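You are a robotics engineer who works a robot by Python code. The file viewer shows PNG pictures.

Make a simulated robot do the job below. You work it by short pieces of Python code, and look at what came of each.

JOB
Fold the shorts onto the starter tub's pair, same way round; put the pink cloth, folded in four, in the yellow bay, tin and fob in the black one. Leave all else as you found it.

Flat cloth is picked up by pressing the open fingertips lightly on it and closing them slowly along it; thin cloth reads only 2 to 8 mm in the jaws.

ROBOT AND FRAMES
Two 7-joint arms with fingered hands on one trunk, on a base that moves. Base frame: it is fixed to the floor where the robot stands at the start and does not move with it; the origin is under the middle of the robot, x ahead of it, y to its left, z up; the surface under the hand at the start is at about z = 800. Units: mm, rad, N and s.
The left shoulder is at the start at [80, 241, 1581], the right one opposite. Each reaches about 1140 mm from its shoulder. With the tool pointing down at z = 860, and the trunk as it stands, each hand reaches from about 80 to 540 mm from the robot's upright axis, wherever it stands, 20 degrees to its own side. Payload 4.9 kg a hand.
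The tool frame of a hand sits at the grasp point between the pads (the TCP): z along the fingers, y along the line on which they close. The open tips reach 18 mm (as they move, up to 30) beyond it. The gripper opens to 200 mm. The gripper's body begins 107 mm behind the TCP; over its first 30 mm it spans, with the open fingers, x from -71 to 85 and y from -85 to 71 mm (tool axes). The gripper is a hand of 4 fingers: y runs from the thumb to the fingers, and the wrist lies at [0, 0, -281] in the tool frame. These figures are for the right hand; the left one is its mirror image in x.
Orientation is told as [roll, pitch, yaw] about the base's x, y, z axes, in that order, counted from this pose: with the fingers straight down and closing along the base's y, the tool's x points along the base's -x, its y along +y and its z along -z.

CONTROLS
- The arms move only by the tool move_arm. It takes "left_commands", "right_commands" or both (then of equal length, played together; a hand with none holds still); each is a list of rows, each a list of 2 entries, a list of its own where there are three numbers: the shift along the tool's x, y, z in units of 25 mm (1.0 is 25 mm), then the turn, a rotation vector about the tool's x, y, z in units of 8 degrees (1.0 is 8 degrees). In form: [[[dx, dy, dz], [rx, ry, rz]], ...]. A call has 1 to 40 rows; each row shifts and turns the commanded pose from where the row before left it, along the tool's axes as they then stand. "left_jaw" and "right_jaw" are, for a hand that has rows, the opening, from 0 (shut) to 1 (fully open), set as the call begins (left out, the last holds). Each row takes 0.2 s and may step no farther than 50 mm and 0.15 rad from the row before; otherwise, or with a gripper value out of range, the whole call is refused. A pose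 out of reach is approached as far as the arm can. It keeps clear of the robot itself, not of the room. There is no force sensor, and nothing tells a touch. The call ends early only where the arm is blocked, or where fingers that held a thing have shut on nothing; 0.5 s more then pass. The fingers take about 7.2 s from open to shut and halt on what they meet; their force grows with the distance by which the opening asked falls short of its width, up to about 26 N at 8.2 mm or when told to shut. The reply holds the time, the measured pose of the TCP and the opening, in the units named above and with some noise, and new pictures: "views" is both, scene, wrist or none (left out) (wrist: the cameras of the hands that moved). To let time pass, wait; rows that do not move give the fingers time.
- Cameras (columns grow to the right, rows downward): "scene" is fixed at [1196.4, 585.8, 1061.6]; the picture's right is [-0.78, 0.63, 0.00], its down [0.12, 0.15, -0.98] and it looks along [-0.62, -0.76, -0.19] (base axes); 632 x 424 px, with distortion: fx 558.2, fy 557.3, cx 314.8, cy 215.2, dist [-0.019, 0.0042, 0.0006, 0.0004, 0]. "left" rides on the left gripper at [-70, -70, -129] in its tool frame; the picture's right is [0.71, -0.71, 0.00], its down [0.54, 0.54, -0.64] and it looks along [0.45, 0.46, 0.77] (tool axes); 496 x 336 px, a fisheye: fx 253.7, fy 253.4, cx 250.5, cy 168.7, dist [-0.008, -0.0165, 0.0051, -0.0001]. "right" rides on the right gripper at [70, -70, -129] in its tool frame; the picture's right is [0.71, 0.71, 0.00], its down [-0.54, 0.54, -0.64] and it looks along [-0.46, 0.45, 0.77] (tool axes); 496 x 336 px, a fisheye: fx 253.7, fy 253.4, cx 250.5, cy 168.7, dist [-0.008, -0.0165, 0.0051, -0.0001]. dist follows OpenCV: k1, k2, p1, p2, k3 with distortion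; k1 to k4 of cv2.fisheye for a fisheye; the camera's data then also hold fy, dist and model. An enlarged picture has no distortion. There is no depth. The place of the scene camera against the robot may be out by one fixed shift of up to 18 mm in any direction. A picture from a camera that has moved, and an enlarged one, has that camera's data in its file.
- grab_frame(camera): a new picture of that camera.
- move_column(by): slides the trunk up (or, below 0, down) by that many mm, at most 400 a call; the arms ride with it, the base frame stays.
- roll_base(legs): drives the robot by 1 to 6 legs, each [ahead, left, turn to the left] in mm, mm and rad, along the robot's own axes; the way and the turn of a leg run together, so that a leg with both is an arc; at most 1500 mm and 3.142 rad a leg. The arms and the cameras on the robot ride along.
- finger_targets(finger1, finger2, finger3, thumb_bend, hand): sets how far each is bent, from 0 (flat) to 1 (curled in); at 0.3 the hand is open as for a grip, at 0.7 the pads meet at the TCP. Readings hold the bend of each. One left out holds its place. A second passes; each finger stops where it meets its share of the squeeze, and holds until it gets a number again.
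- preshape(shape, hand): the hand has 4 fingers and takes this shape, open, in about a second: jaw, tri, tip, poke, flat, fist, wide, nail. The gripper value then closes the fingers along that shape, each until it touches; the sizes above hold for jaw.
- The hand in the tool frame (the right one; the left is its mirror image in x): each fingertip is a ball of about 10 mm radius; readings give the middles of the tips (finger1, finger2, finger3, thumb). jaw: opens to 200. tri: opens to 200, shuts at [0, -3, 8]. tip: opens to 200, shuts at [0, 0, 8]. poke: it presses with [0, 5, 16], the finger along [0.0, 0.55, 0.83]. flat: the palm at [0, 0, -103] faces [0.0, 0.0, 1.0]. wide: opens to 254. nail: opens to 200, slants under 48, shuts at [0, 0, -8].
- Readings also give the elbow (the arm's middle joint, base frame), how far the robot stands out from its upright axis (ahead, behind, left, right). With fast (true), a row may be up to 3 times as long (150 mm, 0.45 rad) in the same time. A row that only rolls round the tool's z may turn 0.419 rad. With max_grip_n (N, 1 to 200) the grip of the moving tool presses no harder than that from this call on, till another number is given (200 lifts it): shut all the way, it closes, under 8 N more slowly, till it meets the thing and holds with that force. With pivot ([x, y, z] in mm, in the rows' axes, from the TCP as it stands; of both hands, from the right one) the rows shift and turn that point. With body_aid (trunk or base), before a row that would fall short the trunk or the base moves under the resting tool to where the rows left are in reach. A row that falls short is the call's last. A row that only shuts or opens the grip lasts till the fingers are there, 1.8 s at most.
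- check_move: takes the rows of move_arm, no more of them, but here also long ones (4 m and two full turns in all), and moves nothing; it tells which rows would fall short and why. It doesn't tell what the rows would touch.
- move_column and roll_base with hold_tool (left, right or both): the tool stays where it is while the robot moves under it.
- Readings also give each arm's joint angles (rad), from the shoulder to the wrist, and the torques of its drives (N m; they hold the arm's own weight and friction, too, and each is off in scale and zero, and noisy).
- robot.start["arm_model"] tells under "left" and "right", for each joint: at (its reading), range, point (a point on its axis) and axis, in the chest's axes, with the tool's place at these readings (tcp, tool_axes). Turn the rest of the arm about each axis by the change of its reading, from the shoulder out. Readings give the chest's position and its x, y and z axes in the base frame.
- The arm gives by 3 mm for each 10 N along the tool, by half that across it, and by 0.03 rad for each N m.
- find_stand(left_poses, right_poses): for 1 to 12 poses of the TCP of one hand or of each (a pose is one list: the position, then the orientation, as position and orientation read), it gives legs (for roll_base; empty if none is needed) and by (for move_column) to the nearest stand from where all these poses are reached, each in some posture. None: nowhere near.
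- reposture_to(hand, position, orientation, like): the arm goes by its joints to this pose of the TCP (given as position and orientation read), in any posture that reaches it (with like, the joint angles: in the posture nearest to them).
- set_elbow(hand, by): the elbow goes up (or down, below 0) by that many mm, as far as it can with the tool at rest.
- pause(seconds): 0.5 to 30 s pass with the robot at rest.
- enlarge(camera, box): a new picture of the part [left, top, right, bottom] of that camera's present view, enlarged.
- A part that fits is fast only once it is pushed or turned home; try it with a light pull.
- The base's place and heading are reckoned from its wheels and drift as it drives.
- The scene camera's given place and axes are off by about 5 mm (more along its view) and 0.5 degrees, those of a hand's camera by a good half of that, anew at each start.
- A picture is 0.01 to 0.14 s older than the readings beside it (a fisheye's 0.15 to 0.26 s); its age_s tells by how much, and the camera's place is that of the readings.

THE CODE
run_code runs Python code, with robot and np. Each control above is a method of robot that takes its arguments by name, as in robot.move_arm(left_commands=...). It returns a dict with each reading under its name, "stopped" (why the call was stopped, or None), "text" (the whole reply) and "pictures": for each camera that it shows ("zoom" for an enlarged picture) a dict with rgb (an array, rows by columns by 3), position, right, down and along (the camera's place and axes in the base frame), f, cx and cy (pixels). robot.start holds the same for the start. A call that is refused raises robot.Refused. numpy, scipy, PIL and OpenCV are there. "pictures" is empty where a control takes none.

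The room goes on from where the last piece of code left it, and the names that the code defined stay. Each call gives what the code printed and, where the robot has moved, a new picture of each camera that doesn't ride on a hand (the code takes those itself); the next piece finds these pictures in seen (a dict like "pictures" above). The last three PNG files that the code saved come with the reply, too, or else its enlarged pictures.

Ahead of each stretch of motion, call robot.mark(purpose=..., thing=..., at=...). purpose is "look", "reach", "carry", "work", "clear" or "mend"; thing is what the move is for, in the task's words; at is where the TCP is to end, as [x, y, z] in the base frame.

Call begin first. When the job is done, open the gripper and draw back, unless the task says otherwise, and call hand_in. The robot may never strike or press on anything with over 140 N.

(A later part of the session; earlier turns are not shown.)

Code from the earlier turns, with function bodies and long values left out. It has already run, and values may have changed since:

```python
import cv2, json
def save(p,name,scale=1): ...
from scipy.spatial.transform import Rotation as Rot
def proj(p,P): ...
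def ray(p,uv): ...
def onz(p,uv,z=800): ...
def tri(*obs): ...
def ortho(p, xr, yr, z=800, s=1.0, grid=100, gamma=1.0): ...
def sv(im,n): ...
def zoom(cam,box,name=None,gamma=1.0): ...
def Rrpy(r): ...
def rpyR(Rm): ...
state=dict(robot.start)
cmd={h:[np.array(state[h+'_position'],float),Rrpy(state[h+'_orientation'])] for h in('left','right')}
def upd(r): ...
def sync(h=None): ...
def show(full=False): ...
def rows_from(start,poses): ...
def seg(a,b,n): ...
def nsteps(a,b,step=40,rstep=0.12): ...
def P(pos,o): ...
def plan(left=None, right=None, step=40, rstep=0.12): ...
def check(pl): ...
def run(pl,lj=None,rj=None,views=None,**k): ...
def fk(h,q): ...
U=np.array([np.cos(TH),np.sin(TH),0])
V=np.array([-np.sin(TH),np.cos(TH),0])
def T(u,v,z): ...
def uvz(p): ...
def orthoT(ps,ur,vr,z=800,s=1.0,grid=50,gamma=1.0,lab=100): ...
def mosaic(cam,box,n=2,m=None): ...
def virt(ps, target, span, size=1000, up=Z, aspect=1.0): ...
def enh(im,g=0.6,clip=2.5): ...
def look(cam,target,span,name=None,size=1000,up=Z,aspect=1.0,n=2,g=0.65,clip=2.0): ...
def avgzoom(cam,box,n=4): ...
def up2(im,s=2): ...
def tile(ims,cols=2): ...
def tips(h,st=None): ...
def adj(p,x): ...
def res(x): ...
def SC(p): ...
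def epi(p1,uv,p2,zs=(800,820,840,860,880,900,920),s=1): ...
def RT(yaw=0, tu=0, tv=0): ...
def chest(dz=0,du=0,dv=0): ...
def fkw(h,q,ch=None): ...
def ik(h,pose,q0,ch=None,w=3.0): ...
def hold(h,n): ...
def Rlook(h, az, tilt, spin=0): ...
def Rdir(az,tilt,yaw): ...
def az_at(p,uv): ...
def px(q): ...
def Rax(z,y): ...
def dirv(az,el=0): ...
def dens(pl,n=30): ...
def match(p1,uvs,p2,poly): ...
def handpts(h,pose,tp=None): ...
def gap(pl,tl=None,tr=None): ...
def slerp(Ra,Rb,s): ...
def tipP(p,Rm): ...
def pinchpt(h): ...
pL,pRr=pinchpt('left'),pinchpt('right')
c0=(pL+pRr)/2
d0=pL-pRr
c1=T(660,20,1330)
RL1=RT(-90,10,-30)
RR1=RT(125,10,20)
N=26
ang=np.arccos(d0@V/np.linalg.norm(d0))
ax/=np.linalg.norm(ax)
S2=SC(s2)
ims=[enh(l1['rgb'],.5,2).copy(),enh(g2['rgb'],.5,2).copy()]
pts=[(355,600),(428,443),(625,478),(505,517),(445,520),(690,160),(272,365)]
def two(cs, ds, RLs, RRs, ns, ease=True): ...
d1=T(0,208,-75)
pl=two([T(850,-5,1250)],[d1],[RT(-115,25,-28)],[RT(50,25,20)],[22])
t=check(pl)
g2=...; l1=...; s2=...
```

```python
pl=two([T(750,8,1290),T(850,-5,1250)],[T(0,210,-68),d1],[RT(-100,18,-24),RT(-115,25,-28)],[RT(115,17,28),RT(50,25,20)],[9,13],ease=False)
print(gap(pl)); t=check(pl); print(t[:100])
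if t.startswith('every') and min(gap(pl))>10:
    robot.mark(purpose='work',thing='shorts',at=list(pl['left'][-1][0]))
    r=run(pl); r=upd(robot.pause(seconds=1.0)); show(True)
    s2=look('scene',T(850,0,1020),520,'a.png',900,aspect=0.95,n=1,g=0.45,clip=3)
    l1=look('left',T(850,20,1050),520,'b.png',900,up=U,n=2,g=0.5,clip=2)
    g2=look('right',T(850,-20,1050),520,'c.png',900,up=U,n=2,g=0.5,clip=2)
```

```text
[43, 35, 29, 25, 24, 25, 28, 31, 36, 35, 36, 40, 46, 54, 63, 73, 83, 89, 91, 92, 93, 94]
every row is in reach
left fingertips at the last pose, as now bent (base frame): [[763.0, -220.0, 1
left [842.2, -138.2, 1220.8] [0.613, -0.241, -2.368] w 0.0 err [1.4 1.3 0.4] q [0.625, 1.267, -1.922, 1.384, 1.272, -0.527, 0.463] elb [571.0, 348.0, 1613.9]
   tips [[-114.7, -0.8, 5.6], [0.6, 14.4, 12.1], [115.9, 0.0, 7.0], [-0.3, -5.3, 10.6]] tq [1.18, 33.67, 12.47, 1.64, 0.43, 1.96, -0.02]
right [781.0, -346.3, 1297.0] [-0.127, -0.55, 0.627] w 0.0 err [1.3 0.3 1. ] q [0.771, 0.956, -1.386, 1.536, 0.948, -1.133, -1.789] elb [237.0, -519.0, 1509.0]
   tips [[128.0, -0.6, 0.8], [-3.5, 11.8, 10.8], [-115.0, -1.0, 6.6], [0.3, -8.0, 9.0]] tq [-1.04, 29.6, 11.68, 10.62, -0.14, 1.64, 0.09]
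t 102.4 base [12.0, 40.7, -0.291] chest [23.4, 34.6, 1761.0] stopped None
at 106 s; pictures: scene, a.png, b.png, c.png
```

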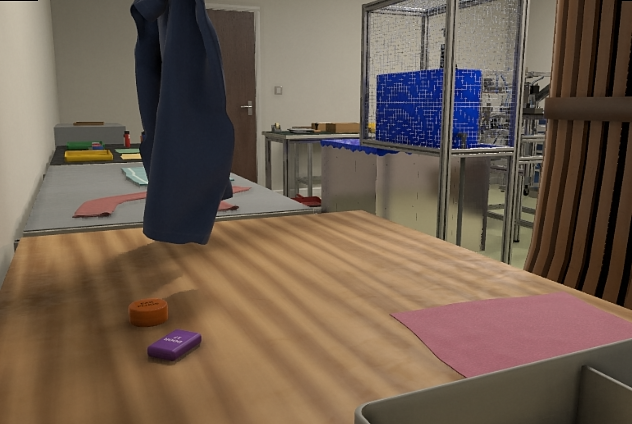

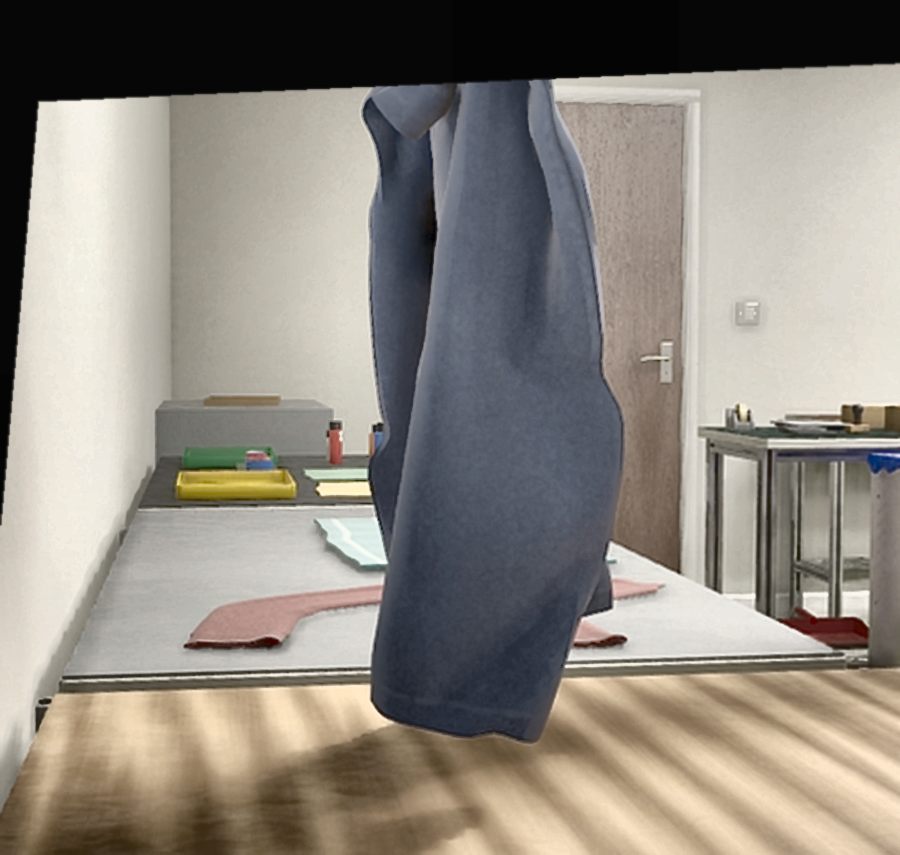

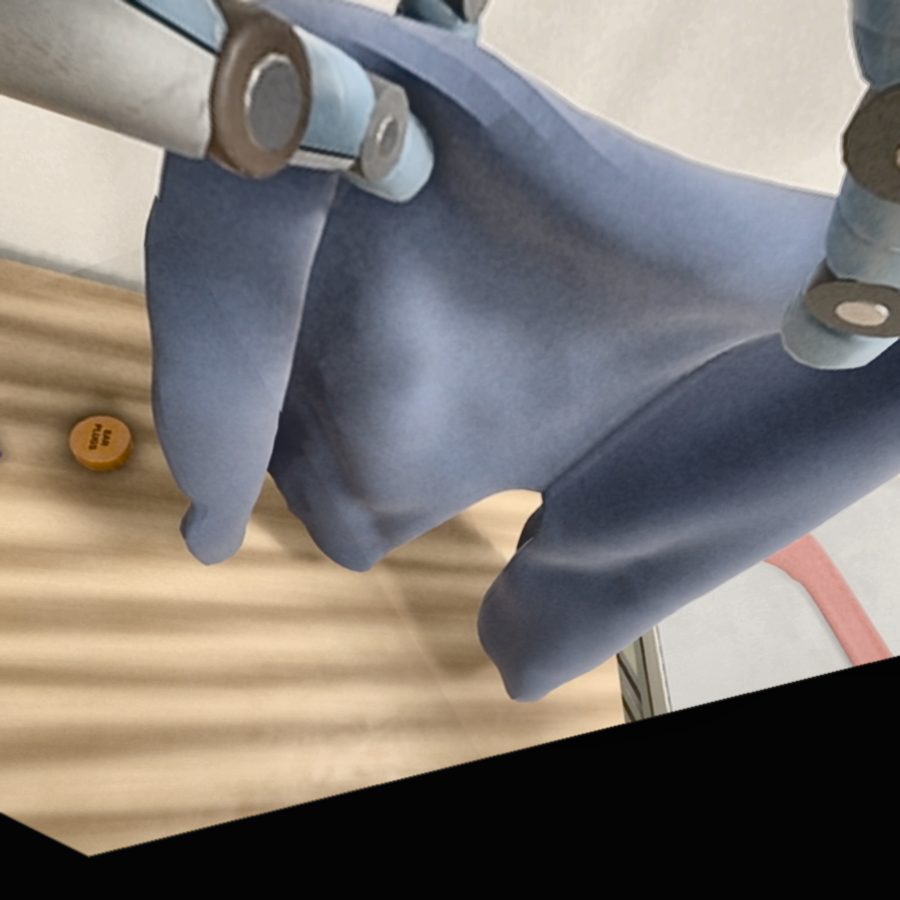

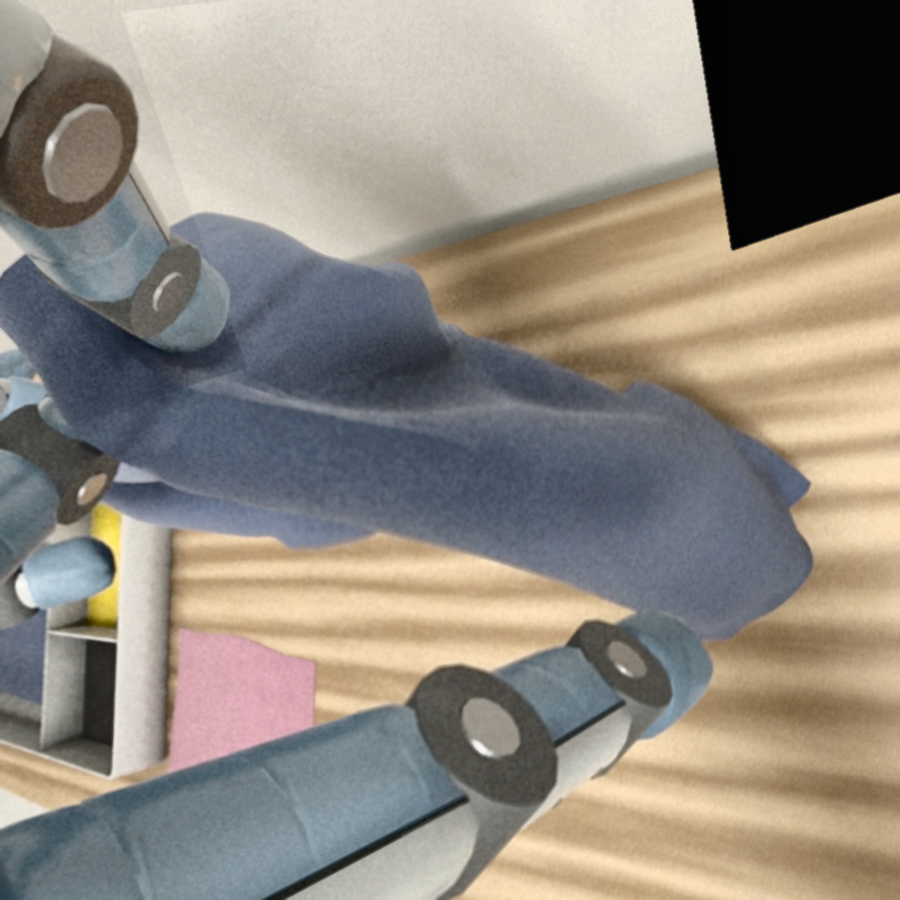

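```python
def twoP(Ls,Rs,RLs,RRs,ns,ease=False):
    return two([(T(*l)+T(*r_))/2 for l,r_ in zip(Ls,Rs)],[T(*l)-T(*r_) for l,r_ in zip(Ls,Rs)],RLs,RRs,ns,ease)
RLa,RRa=RT(-115,25,-28),RT(50,25,20)
pl=twoP([(870,140,1170),(835,112,1140),(765,62,1115)],[(870,-62,1272),(840,-88,1246),(772,-138,1220)],[RLa]*3,[RRa]*3,[4,4,6])
print(gap(pl),[round(np.linalg.norm(a_[0]+a_[1][:,2]*10-b_[0]-b_[1][:,2]*10)) for a_,b_ in zip(pl['left'],pl['right'])]); t=check(pl); print(t[:100])
if t.startswith('every') and min(gap(pl))>10:
    r=run(pl); show(True)
    s2=look('scene',T(800,0,980),560,'a.png',900,aspect=0.9,n=1,g=0.45,clip=3)
    l1=look('left',T(800,20,900),700,'b.png',900,up=U,n=2,g=0.5,clip=2)
    g2=look('right',T(800,-60,900),700,'c.png',900,up=U,n=2,g=0.5,clip=2)
```

```text
[96, 99, 102, 104, 105, 105, 106, 107, 107, 107, 107, 107, 107, 107] [222, 224, 225, 226, 226, 226, 226, 226, 226, 226, 226, 226, 226, 226]
every row is in reach
left fingertips at the last pose, as now bent (base frame): [[672.0, -232.0, 1
left [749.8, -150.0, 1122.8] [0.613, -0.239, -2.368] w 0.0 err [ 1.   1.  -0.1] q [0.672, 1.058, -1.962, 1.452, 0.869, -0.531, 0.691] elb [528.0, 352.0, 1528.0]
   tips [[-114.7, -0.8, 5.6], [1.2, 14.9, 12.0], [115.9, 0.0, 7.0], [-0.3, -5.3, 10.6]] tq [-0.06, 28.43, 11.21, 3.63, 0.26, 1.89, 0.07]
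right [697.2, -351.8, 1229.8] [-0.129, -0.551, 0.627] w 0.0 err [0.5 0.6 1.3] q [0.998, 0.81, -1.534, 1.689, 0.838, -1.112, -1.822] elb [152.0, -517.0, 1454.0]
   tips [[128.0, -0.6, 0.8], [-3.5, 11.8, 10.8], [-115.0, -1.0, 6.6], [0.3, -8.0, 9.0]] tq [-0.11, 23.4, 10.58, 12.56, 0.04, 1.41, 0.06]
t 109.9 base [12.0, 40.7, -0.291] chest [21.7, 34.5, 1761.1] stopped None
at 111 s; pictures: scene, a.png, b.png, c.png
```

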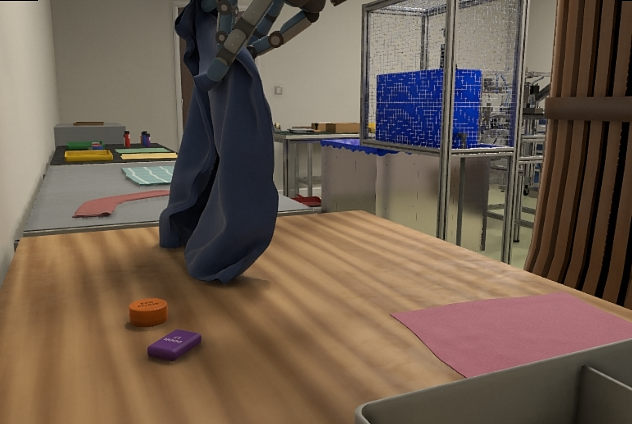

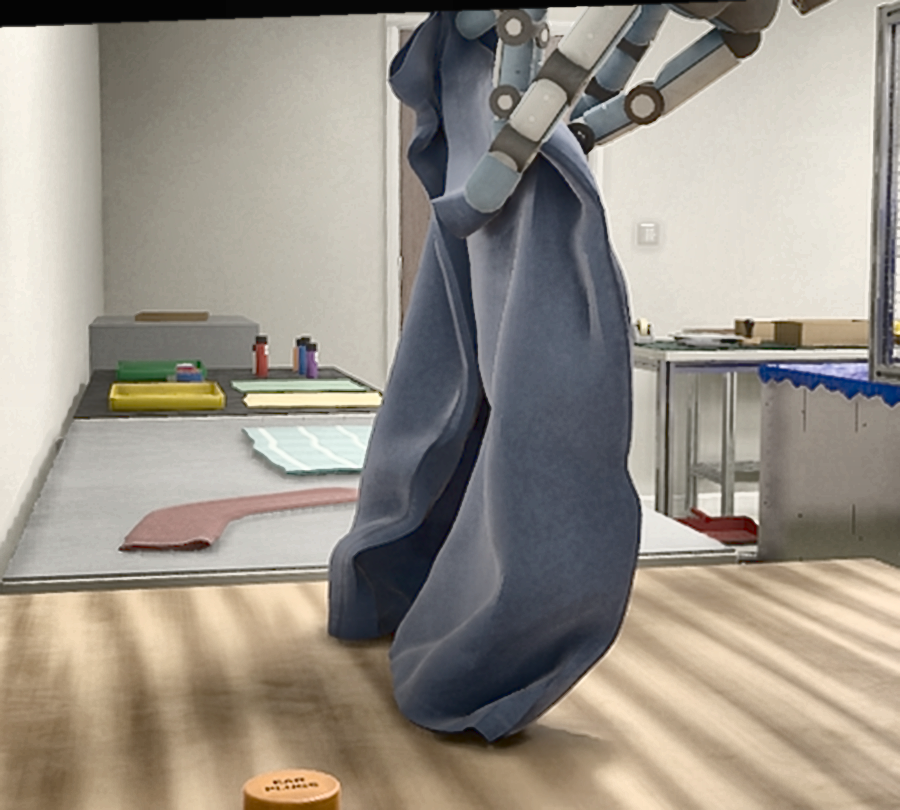

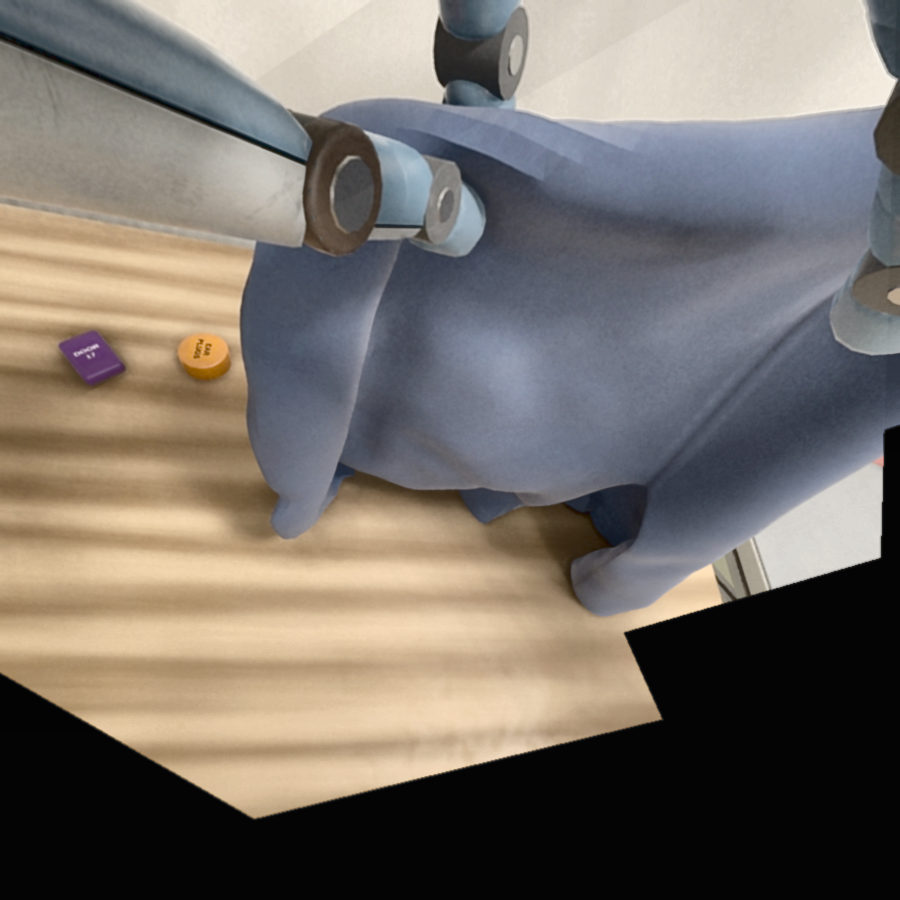

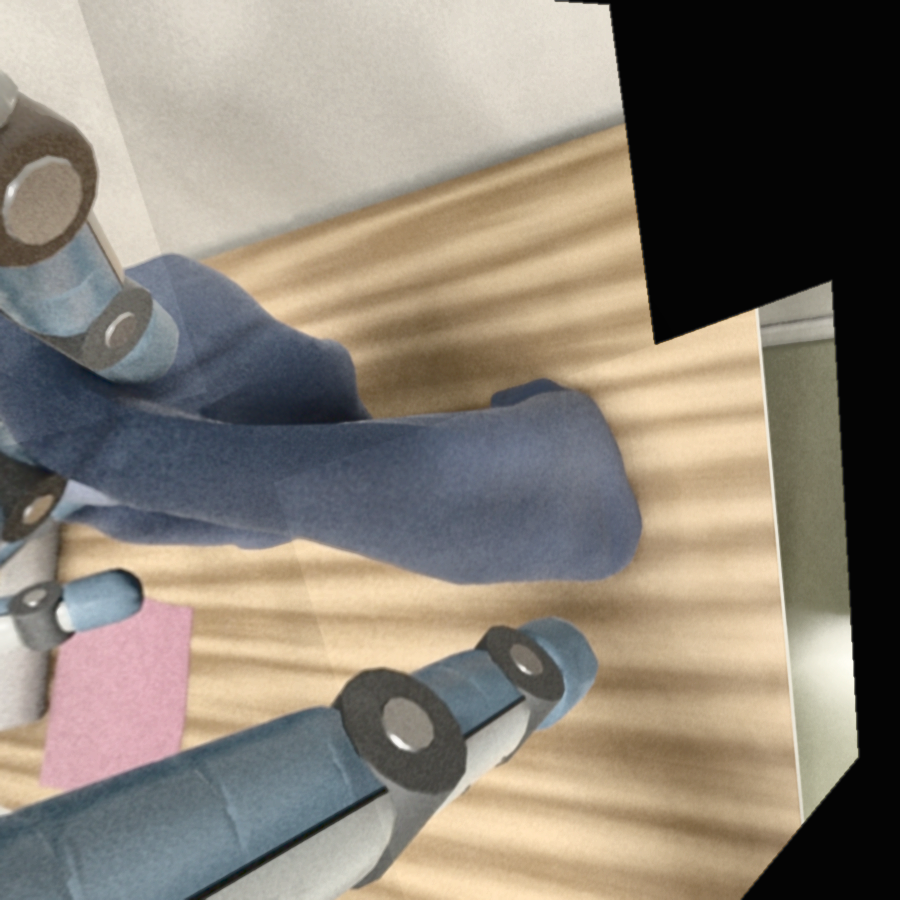

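```python
RLb,RRb=RT(-110,25,-25),RT(40,25,15)
pl=twoP([(575,75,975)],[(545,-132,1058)],[RLb],[RRb],[13])
print(gap(pl),[round(np.linalg.norm(a_[0]+a_[1][:,2]*10-b_[0]-b_[1][:,2]*10)) for a_,b_ in zip(pl['left'],pl['right'])]); t=check(pl); print(t[:100])
if t.startswith('every') and min(gap(pl))>10:
    r=run(pl); show(True)
    s2=look('scene',T(680,0,930),560,'a.png',1000,aspect=0.8,n=2,g=0.45,clip=3)
    l1=look('left',T(700,20,850),700,'b.png',900,up=U,n=2,g=0.5,clip=2)
    g2=look('right',T(700,-100,850),700,'c.png',900,up=U,n=2,g=0.5,clip=2)
```

```text
[105, 103, 101, 99, 97, 95, 93, 91, 90, 88, 87, 85, 84] [226, 226, 226, 226, 226, 226, 225, 225, 225, 225, 225, 225, 225]
every row is in reach
left fingertips at the last pose, as now bent (base frame): [[500.0, -173.0, 1
left [570.7, -84.7, 982.3] [0.565, -0.244, -2.272] w 0.0 err [ 0.7  0.6 -0.9] q [1.054, 0.703, -2.211, 1.573, 0.325, -0.595, 0.874] elb [377.0, 409.0, 1404.0]
   tips [[-114.7, -0.8, 5.6], [1.2, 14.9, 12.0], [115.9, 0.0, 7.0], [-0.3, -5.3, 10.6]] tq [0.94, 14.15, 7.62, 8.02, 0.2, 1.45, 0.04]
right [482.0, -281.7, 1067.1] [-0.091, -0.508, 0.438] w 0.0 err [1.2 0.  0.4] q [1.581, 0.693, -2.276, 1.922, 0.38, -0.942, -1.47] elb [-26.0, -479.0, 1400.0]
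   tips [[128.0, -0.6, 0.8], [-3.5, 11.8, 10.8], [-115.0, -1.0, 6.6], [0.3, -8.0, 9.0]] tq [-0.25, 10.82, 8.51, 15.89, -0.42, 1.06, -0.05]
t 114.2 base [12.0, 40.7, -0.291] chest [18.8, 35.6, 1761.2] stopped None
at 115 s; pictures: scene, a.png, b.png, c.png
```

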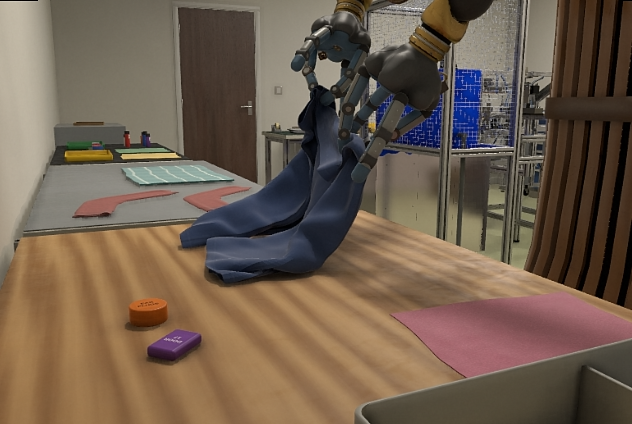

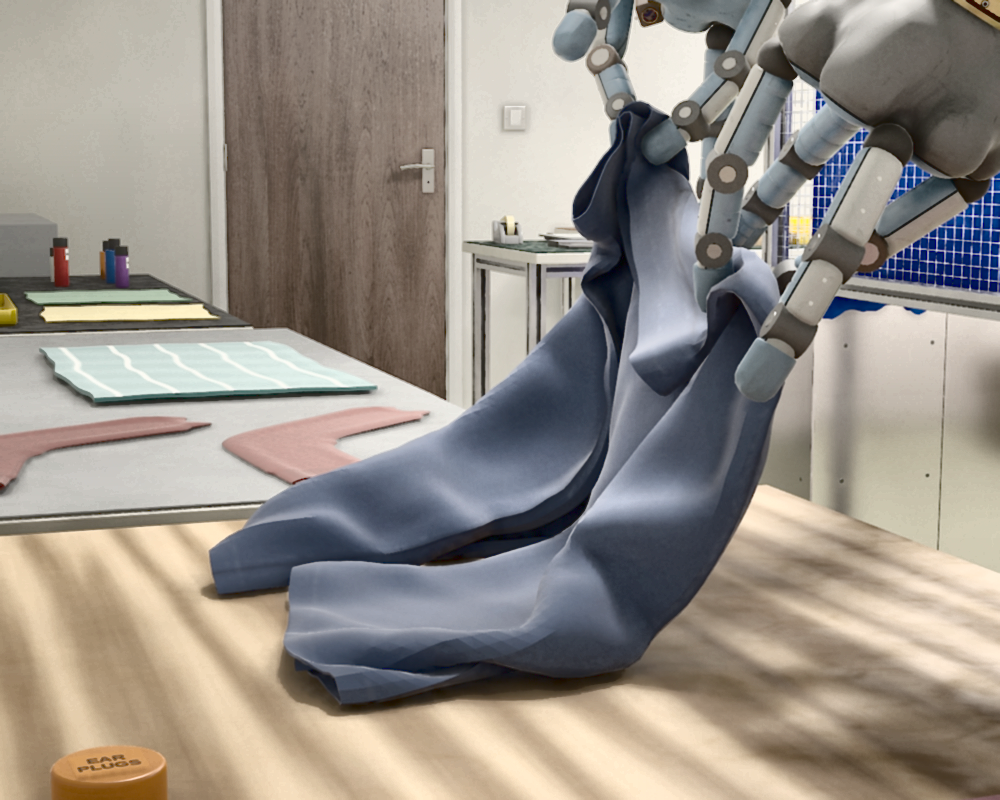

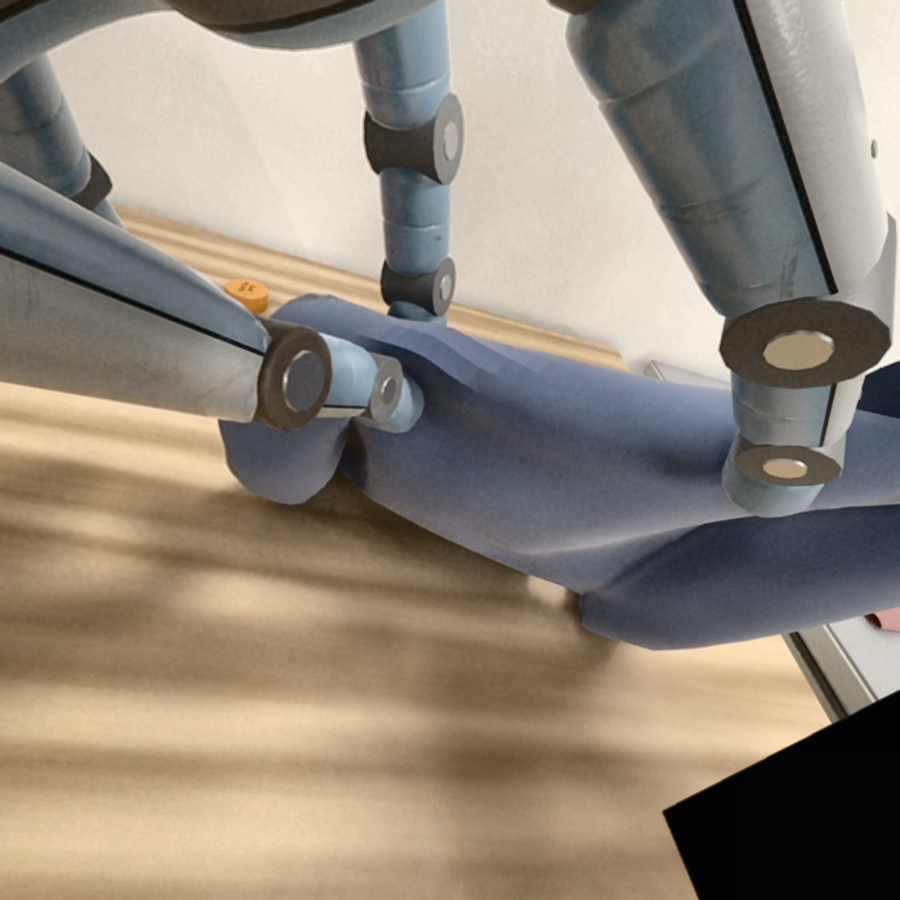

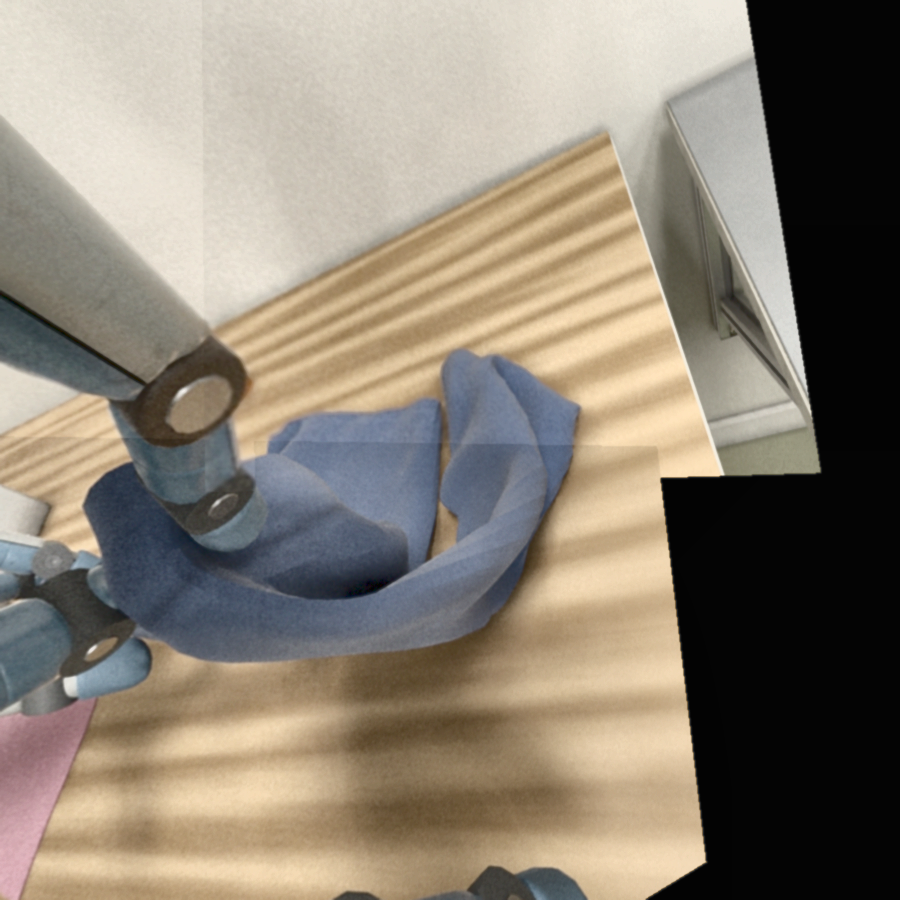

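```python
RLc,RRc=RT(-110,5,-8),RT(25,8,5)
pl=twoP([(490,88,905),(425,98,858)],[(445,-118,965),(372,-116,880)],[RT(-110,15,-17),RLc],[RT(32,16,10),RRc],[7,7])
print(gap(pl),[round(np.linalg.norm(a_[0]+a_[1][:,2]*10-b_[0]-b_[1][:,2]*10)) for a_,b_ in zip(pl['left'],pl['right'])]); t=check(pl); print(t[:400])
print(handpts('left',pl['left'][-1])[:,2].min(),handpts('right',pl['right'][-1])[:,2].min())
```

```text
[82, 80, 78, 76, 74, 73, 71, 71, 70, 69, 68, 67, 66, 65] [224, 223, 223, 222, 221, 220, 219, 220, 220, 220, 221, 221, 221, 222]
every row is in reach
left fingertips at the last pose, as now bent (base frame): [[368.0, -118.0, 872.0], [449.0, -34.0, 857.0], [505.0, 67.0, 848.0], [432.0, -23.0, 856.0]]
right fingertips at the last pose, as now bent (base frame): [[201.0, -236.0, 867.0], [329.0, -204.0, 880.0], [438.0, -200.0, 902.0], [328.0, -224.0, 879.0]]
849.2649317462347 868.239588464408
at 115 s; pictures: scene
```

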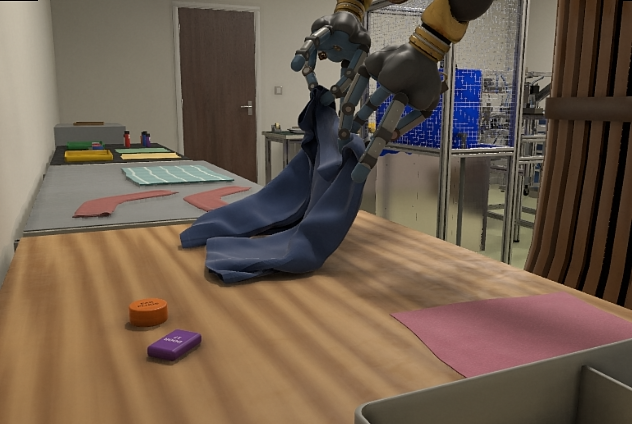

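```python
r=run(pl); show(True)
s2=look('scene',T(600,0,850),560,'a.png',1100,aspect=0.6,n=2,g=0.45,clip=3)
l1=look('left',T(480,40,830),500,'b.png',900,up=U,n=2,g=0.5,clip=2)
g2=look('right',T(560,-60,830),600,'c.png',900,up=U,n=2,g=0.5,clip=2)
```

```text
left [435.5, -24.8, 866.6] [0.131, -0.103, -2.208] w 0.0 err [ 0.6 -0.4 -1.3] q [0.922, 0.613, -2.285, 1.422, 0.483, -0.89, 0.867] elb [368.0, 359.0, 1379.0]
   tips [[-114.7, -0.8, 5.6], [1.2, 14.9, 12.0], [115.9, 0.0, 7.0], [-0.3, -5.3, 10.6]] tq [0.73, 11.9, 5.8, 7.47, 0.38, 0.54, -0.02]
right [324.4, -216.5, 890.1] [0.019, -0.166, 0.152] w 0.0 err [1.9 0.3 0.2] q [1.527, 0.609, -2.562, 1.648, 0.269, -0.991, -1.004] elb [-12.0, -442.0, 1374.0]
   tips [[128.0, -0.6, 0.8], [-3.5, 11.7, 10.0], [-115.0, -1.0, 6.6], [0.3, -8.0, 9.0]] tq [-0.23, 7.8, 6.01, 13.58, -0.15, -0.03, -0.03]
t 118.4 base [12.0, 40.7, -0.291] chest [17.9, 35.8, 1760.5] stopped None
at 119 s; pictures: scene, a.png, b.png, c.png
```

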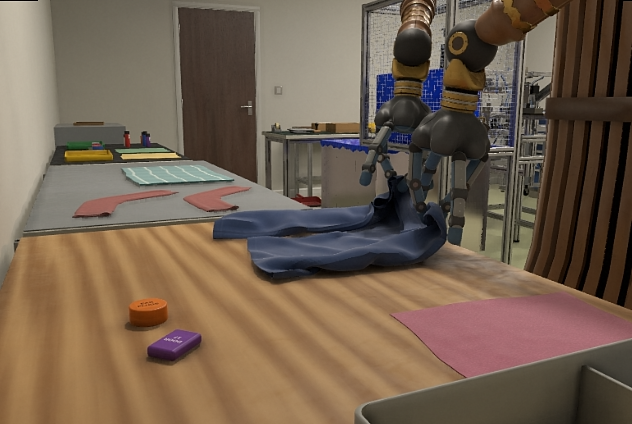

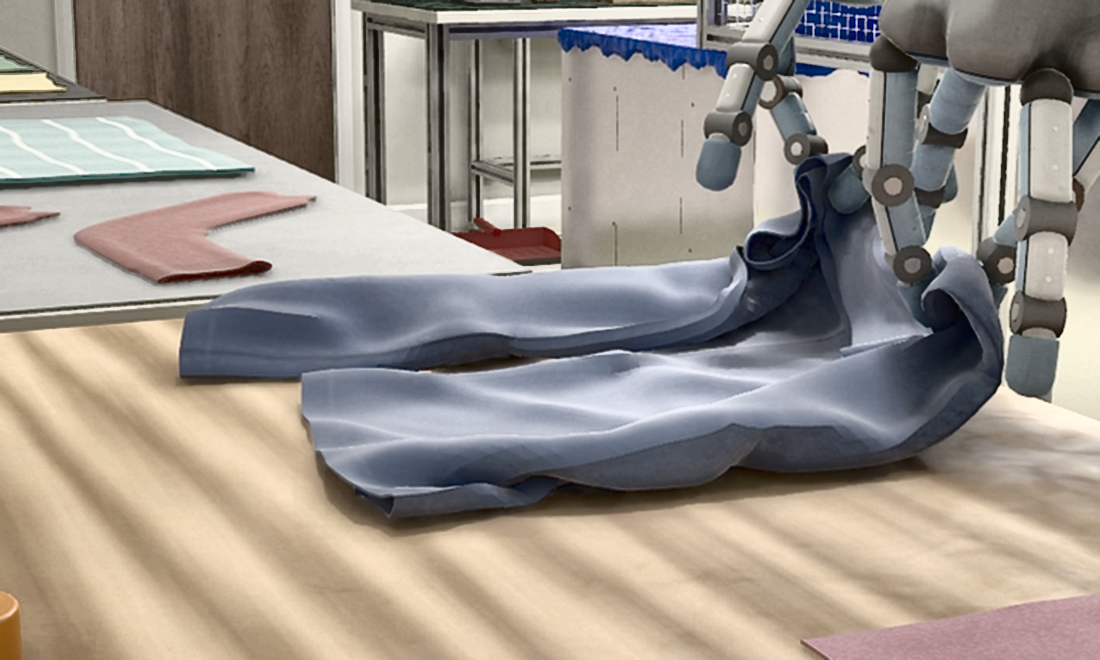

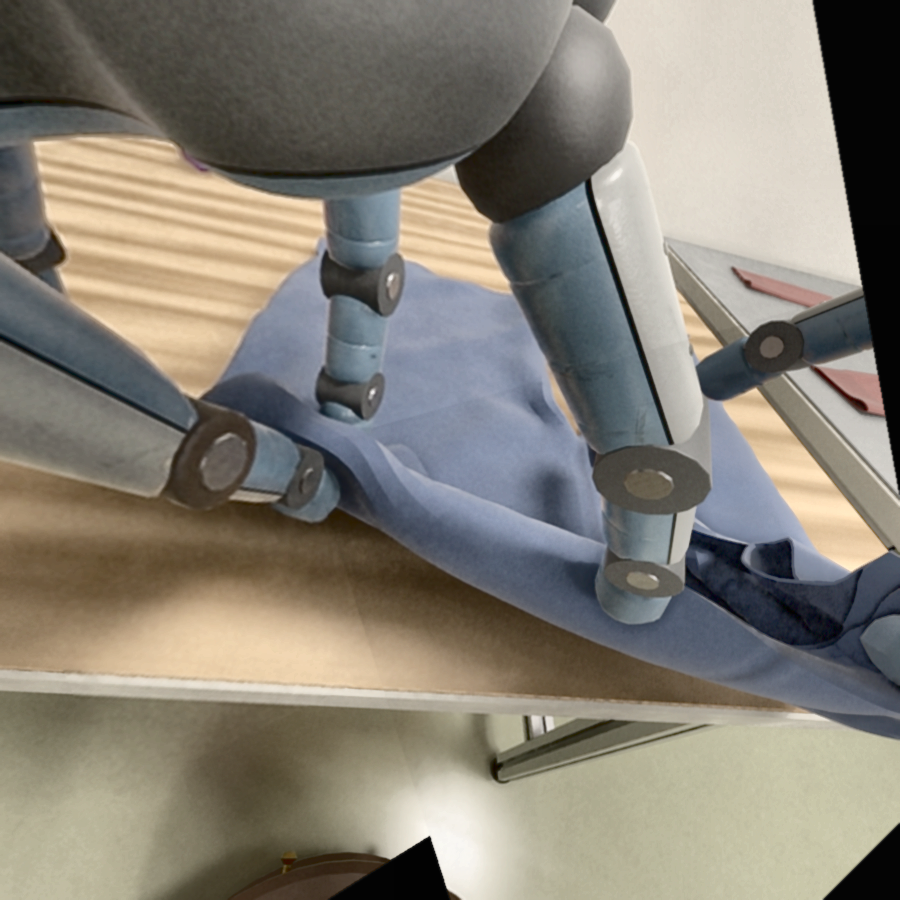

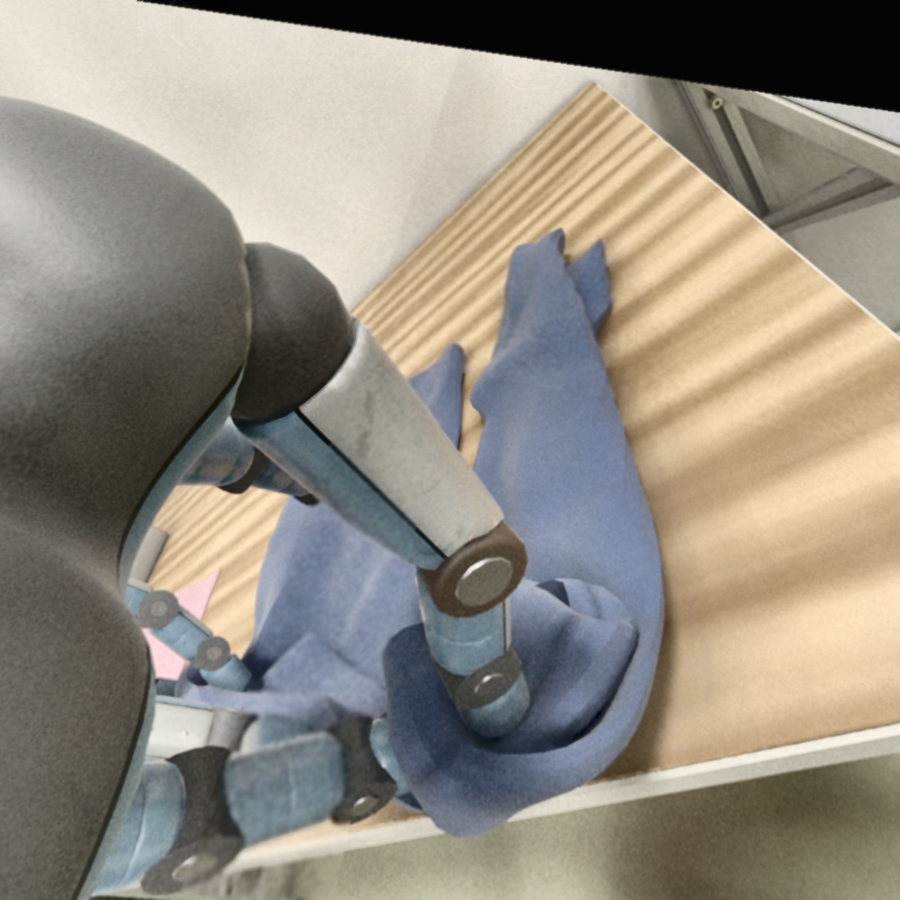

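```python
robot.mark(purpose='clear',thing='shorts',at=list(T(480,170,1090)))
pl={'left':[tuple(cmd['left'])]*7,'right':[tuple(cmd['right'])]*7}
r=run(pl,lj=0.28,rj=0.28); print(state['left_grip_width'],state['right_grip_width'])
s2=look('scene',T(560,0,850),560,'a.png',1100,aspect=0.6,n=2,g=0.45,clip=3)
pl=plan(left=[P(T(430,105,960),RT(-110,5,-8)),P(T(470,190,1100),RT(-135,5,-5))],right=[P(T(378,-122,975),RT(25,8,5)),P(T(440,-190,1120),RT(0,5,0))],step=[20,28]); print(check(pl)[:100],min(gap(pl)))
r=run(pl); show()
def top(cam,ur,vr,name,z=805,s=1.5,n=3,g=0.6,clip=2,grid=50):
    p=robot.grab_frame(camera=cam)['pictures'][cam]; h,w=p['rgb'].shape[:2]; ps=[p]
    for i in range(n):
        for j in range(n):
            us=np.linspace(ur[0]+(ur[1]-ur[0])*i/n,ur[0]+(ur[1]-ur[0])*(i+1)/n,5); vs=np.linspace(vr[0]+(vr[1]-vr[0])*j/n,vr[0]+(vr[1]-vr[0])*(j+1)/n,5)
            uv=proj(p,np.array([T(a_,b_,z) for a_ in us for b_ in vs])); uv=uv[uv[:,0]>-5e3]
            if len(uv)==0: continue
            l,t=np.floor(uv.min(0))-1; r,b=np.ceil(uv.max(0))+1; l,t,r,b=int(max(l,0)),int(max(t,0)),int(min(r,w)),int(min(b,h))
            if r-l>8 and b-t>8: ps.append(zoom(cam,[l,t,r,b]))
    ps=[ps[0]]+sorted(ps[1:],key=lambda q:q['f'])
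    if cam=='scene': ps=[SC(q) for q in ps]
    if name: drawtop(ps,ur,vr,name,z,s,g,clip,grid)
    return ps
def drawtop(ps,ur,vr,name,z=805,s=1.5,g=0.6,clip=2,grid=50,marks=()):
    im=enh(orthoT(ps,ur,vr,z,s,grid=0),g,clip).copy()
    for x in range(int(np.ceil(ur[0]/grid)*grid),ur[1],grid):
        for y in range(int(np.ceil(vr[0]/grid)*grid),vr[1],grid):
            cv2.drawMarker(im,(int(round((vr[1]-y)*s)),int(round((ur[1]-x)*s))),(255,255,255),cv2.MARKER_CROSS,5,1)
        cv2.putText(im,str(x),(2,int((ur[1]-x)*s)+4),0,0.42,(255,0,0),1)
    for y in range(int(np.ceil(vr[0]/grid)*grid),vr[1],grid): cv2.putText(im,str(y),(int((vr[1]-y)*s)-12,12),0,0.42,(255,0,0),1)
    for m in marks: cv2.circle(im,(int(round((vr[1]-m[1])*s)),int(round((ur[1]-m[0])*s))),4,(255,0,0),1)
    if name: sv(im,name)
    return im
tR=top('right',(280,900),(-320,330),'b.png'); tL=top('left',(280,900),(-320,330),'c.png')
```

```text
58.0 56.9
every row is in reach
left fingertips at the last pose, as now bent (base frame): [[376.0, -19.0, 11 22
left [504.4, 49.8, 1099.4] [0.126, -0.002, -2.637] w 58.0 err [-0.1  0.2 -0.6] q [0.972, 1.107, -2.262, 2.025, 0.737, -1.145, 0.602] elb [481.0, 466.0, 1537.0]
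right [370.4, -306.7, 1120.0] [0.0, -0.091, -0.281] w 56.9 err [ 1.9 -0.2  0. ] q [1.559, 0.731, -2.211, 2.133, 0.497, -1.567, -0.745] elb [-23.0, -494.0, 1411.0]
t 124.9 base [12.0, 40.7, -0.291] chest [18.7, 36.3, 1760.6] stopped None
at 125 s; pictures: scene, a.png, b.png, c.png
```

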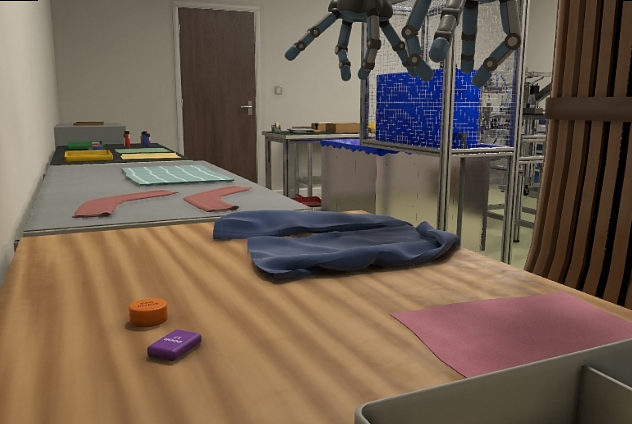

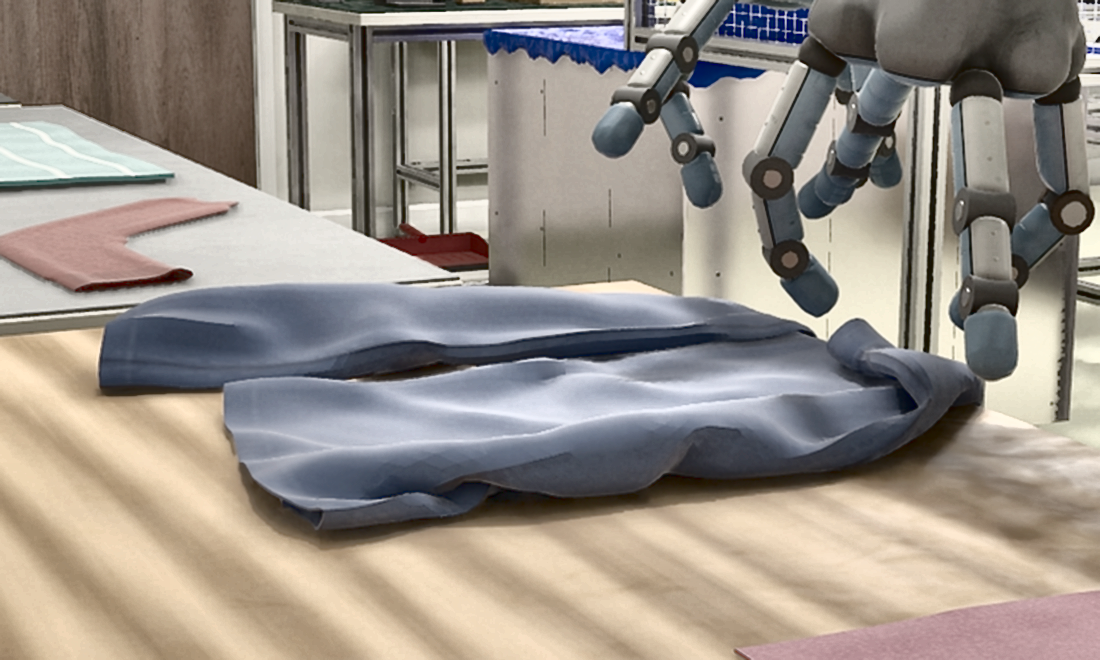

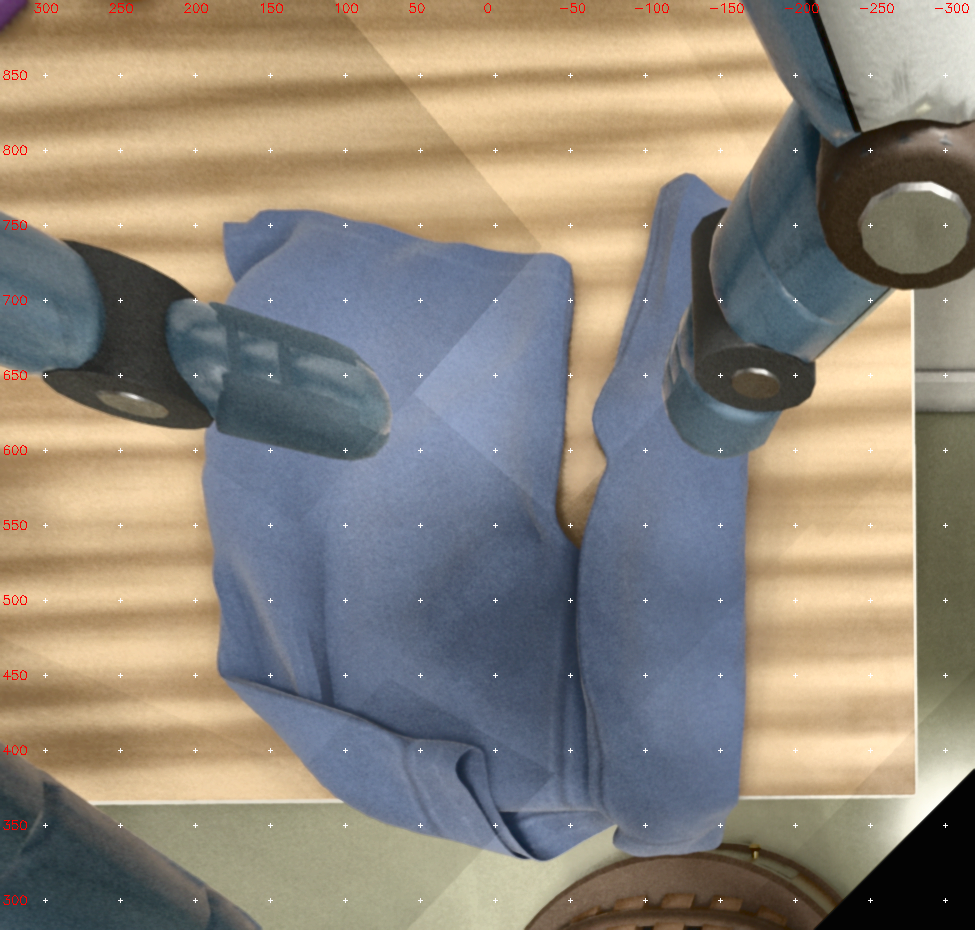

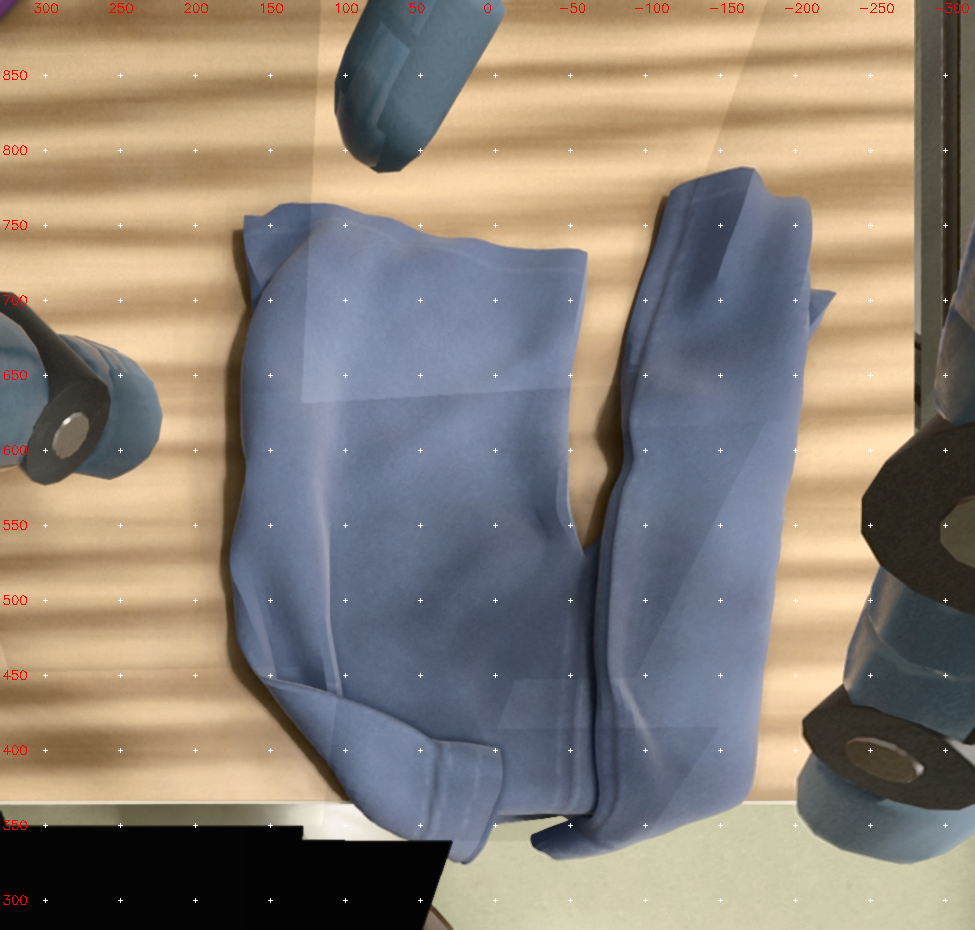

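```python
sA=look('scene',T(400,20,820),230,None,900,aspect=0.55,n=1); sB=look('scene',T(730,130,815),200,None,900,aspect=0.55,n=1)
sv(tile([enh(sA['rgb'],.4,3),enh(sB['rgb'],.4,3)],1),'a.png')
lA=look('left',T(380,20,820),230,None,650,up=U,n=1); rA=look('right',T(380,20,820),230,None,650,up=U,n=1)
lB=look('left',T(720,140,815),180,None,650,up=U,n=1); rB=look('right',T(720,140,815),180,None,650,up=U,n=1)
sv(tile([enh(x['rgb'],.5,3) for x in(lA,rA,lB,rB)],2),'b.png')
```

```text
tile 900 495
tile 650 650
at 125 s; pictures: a.png, b.png
```

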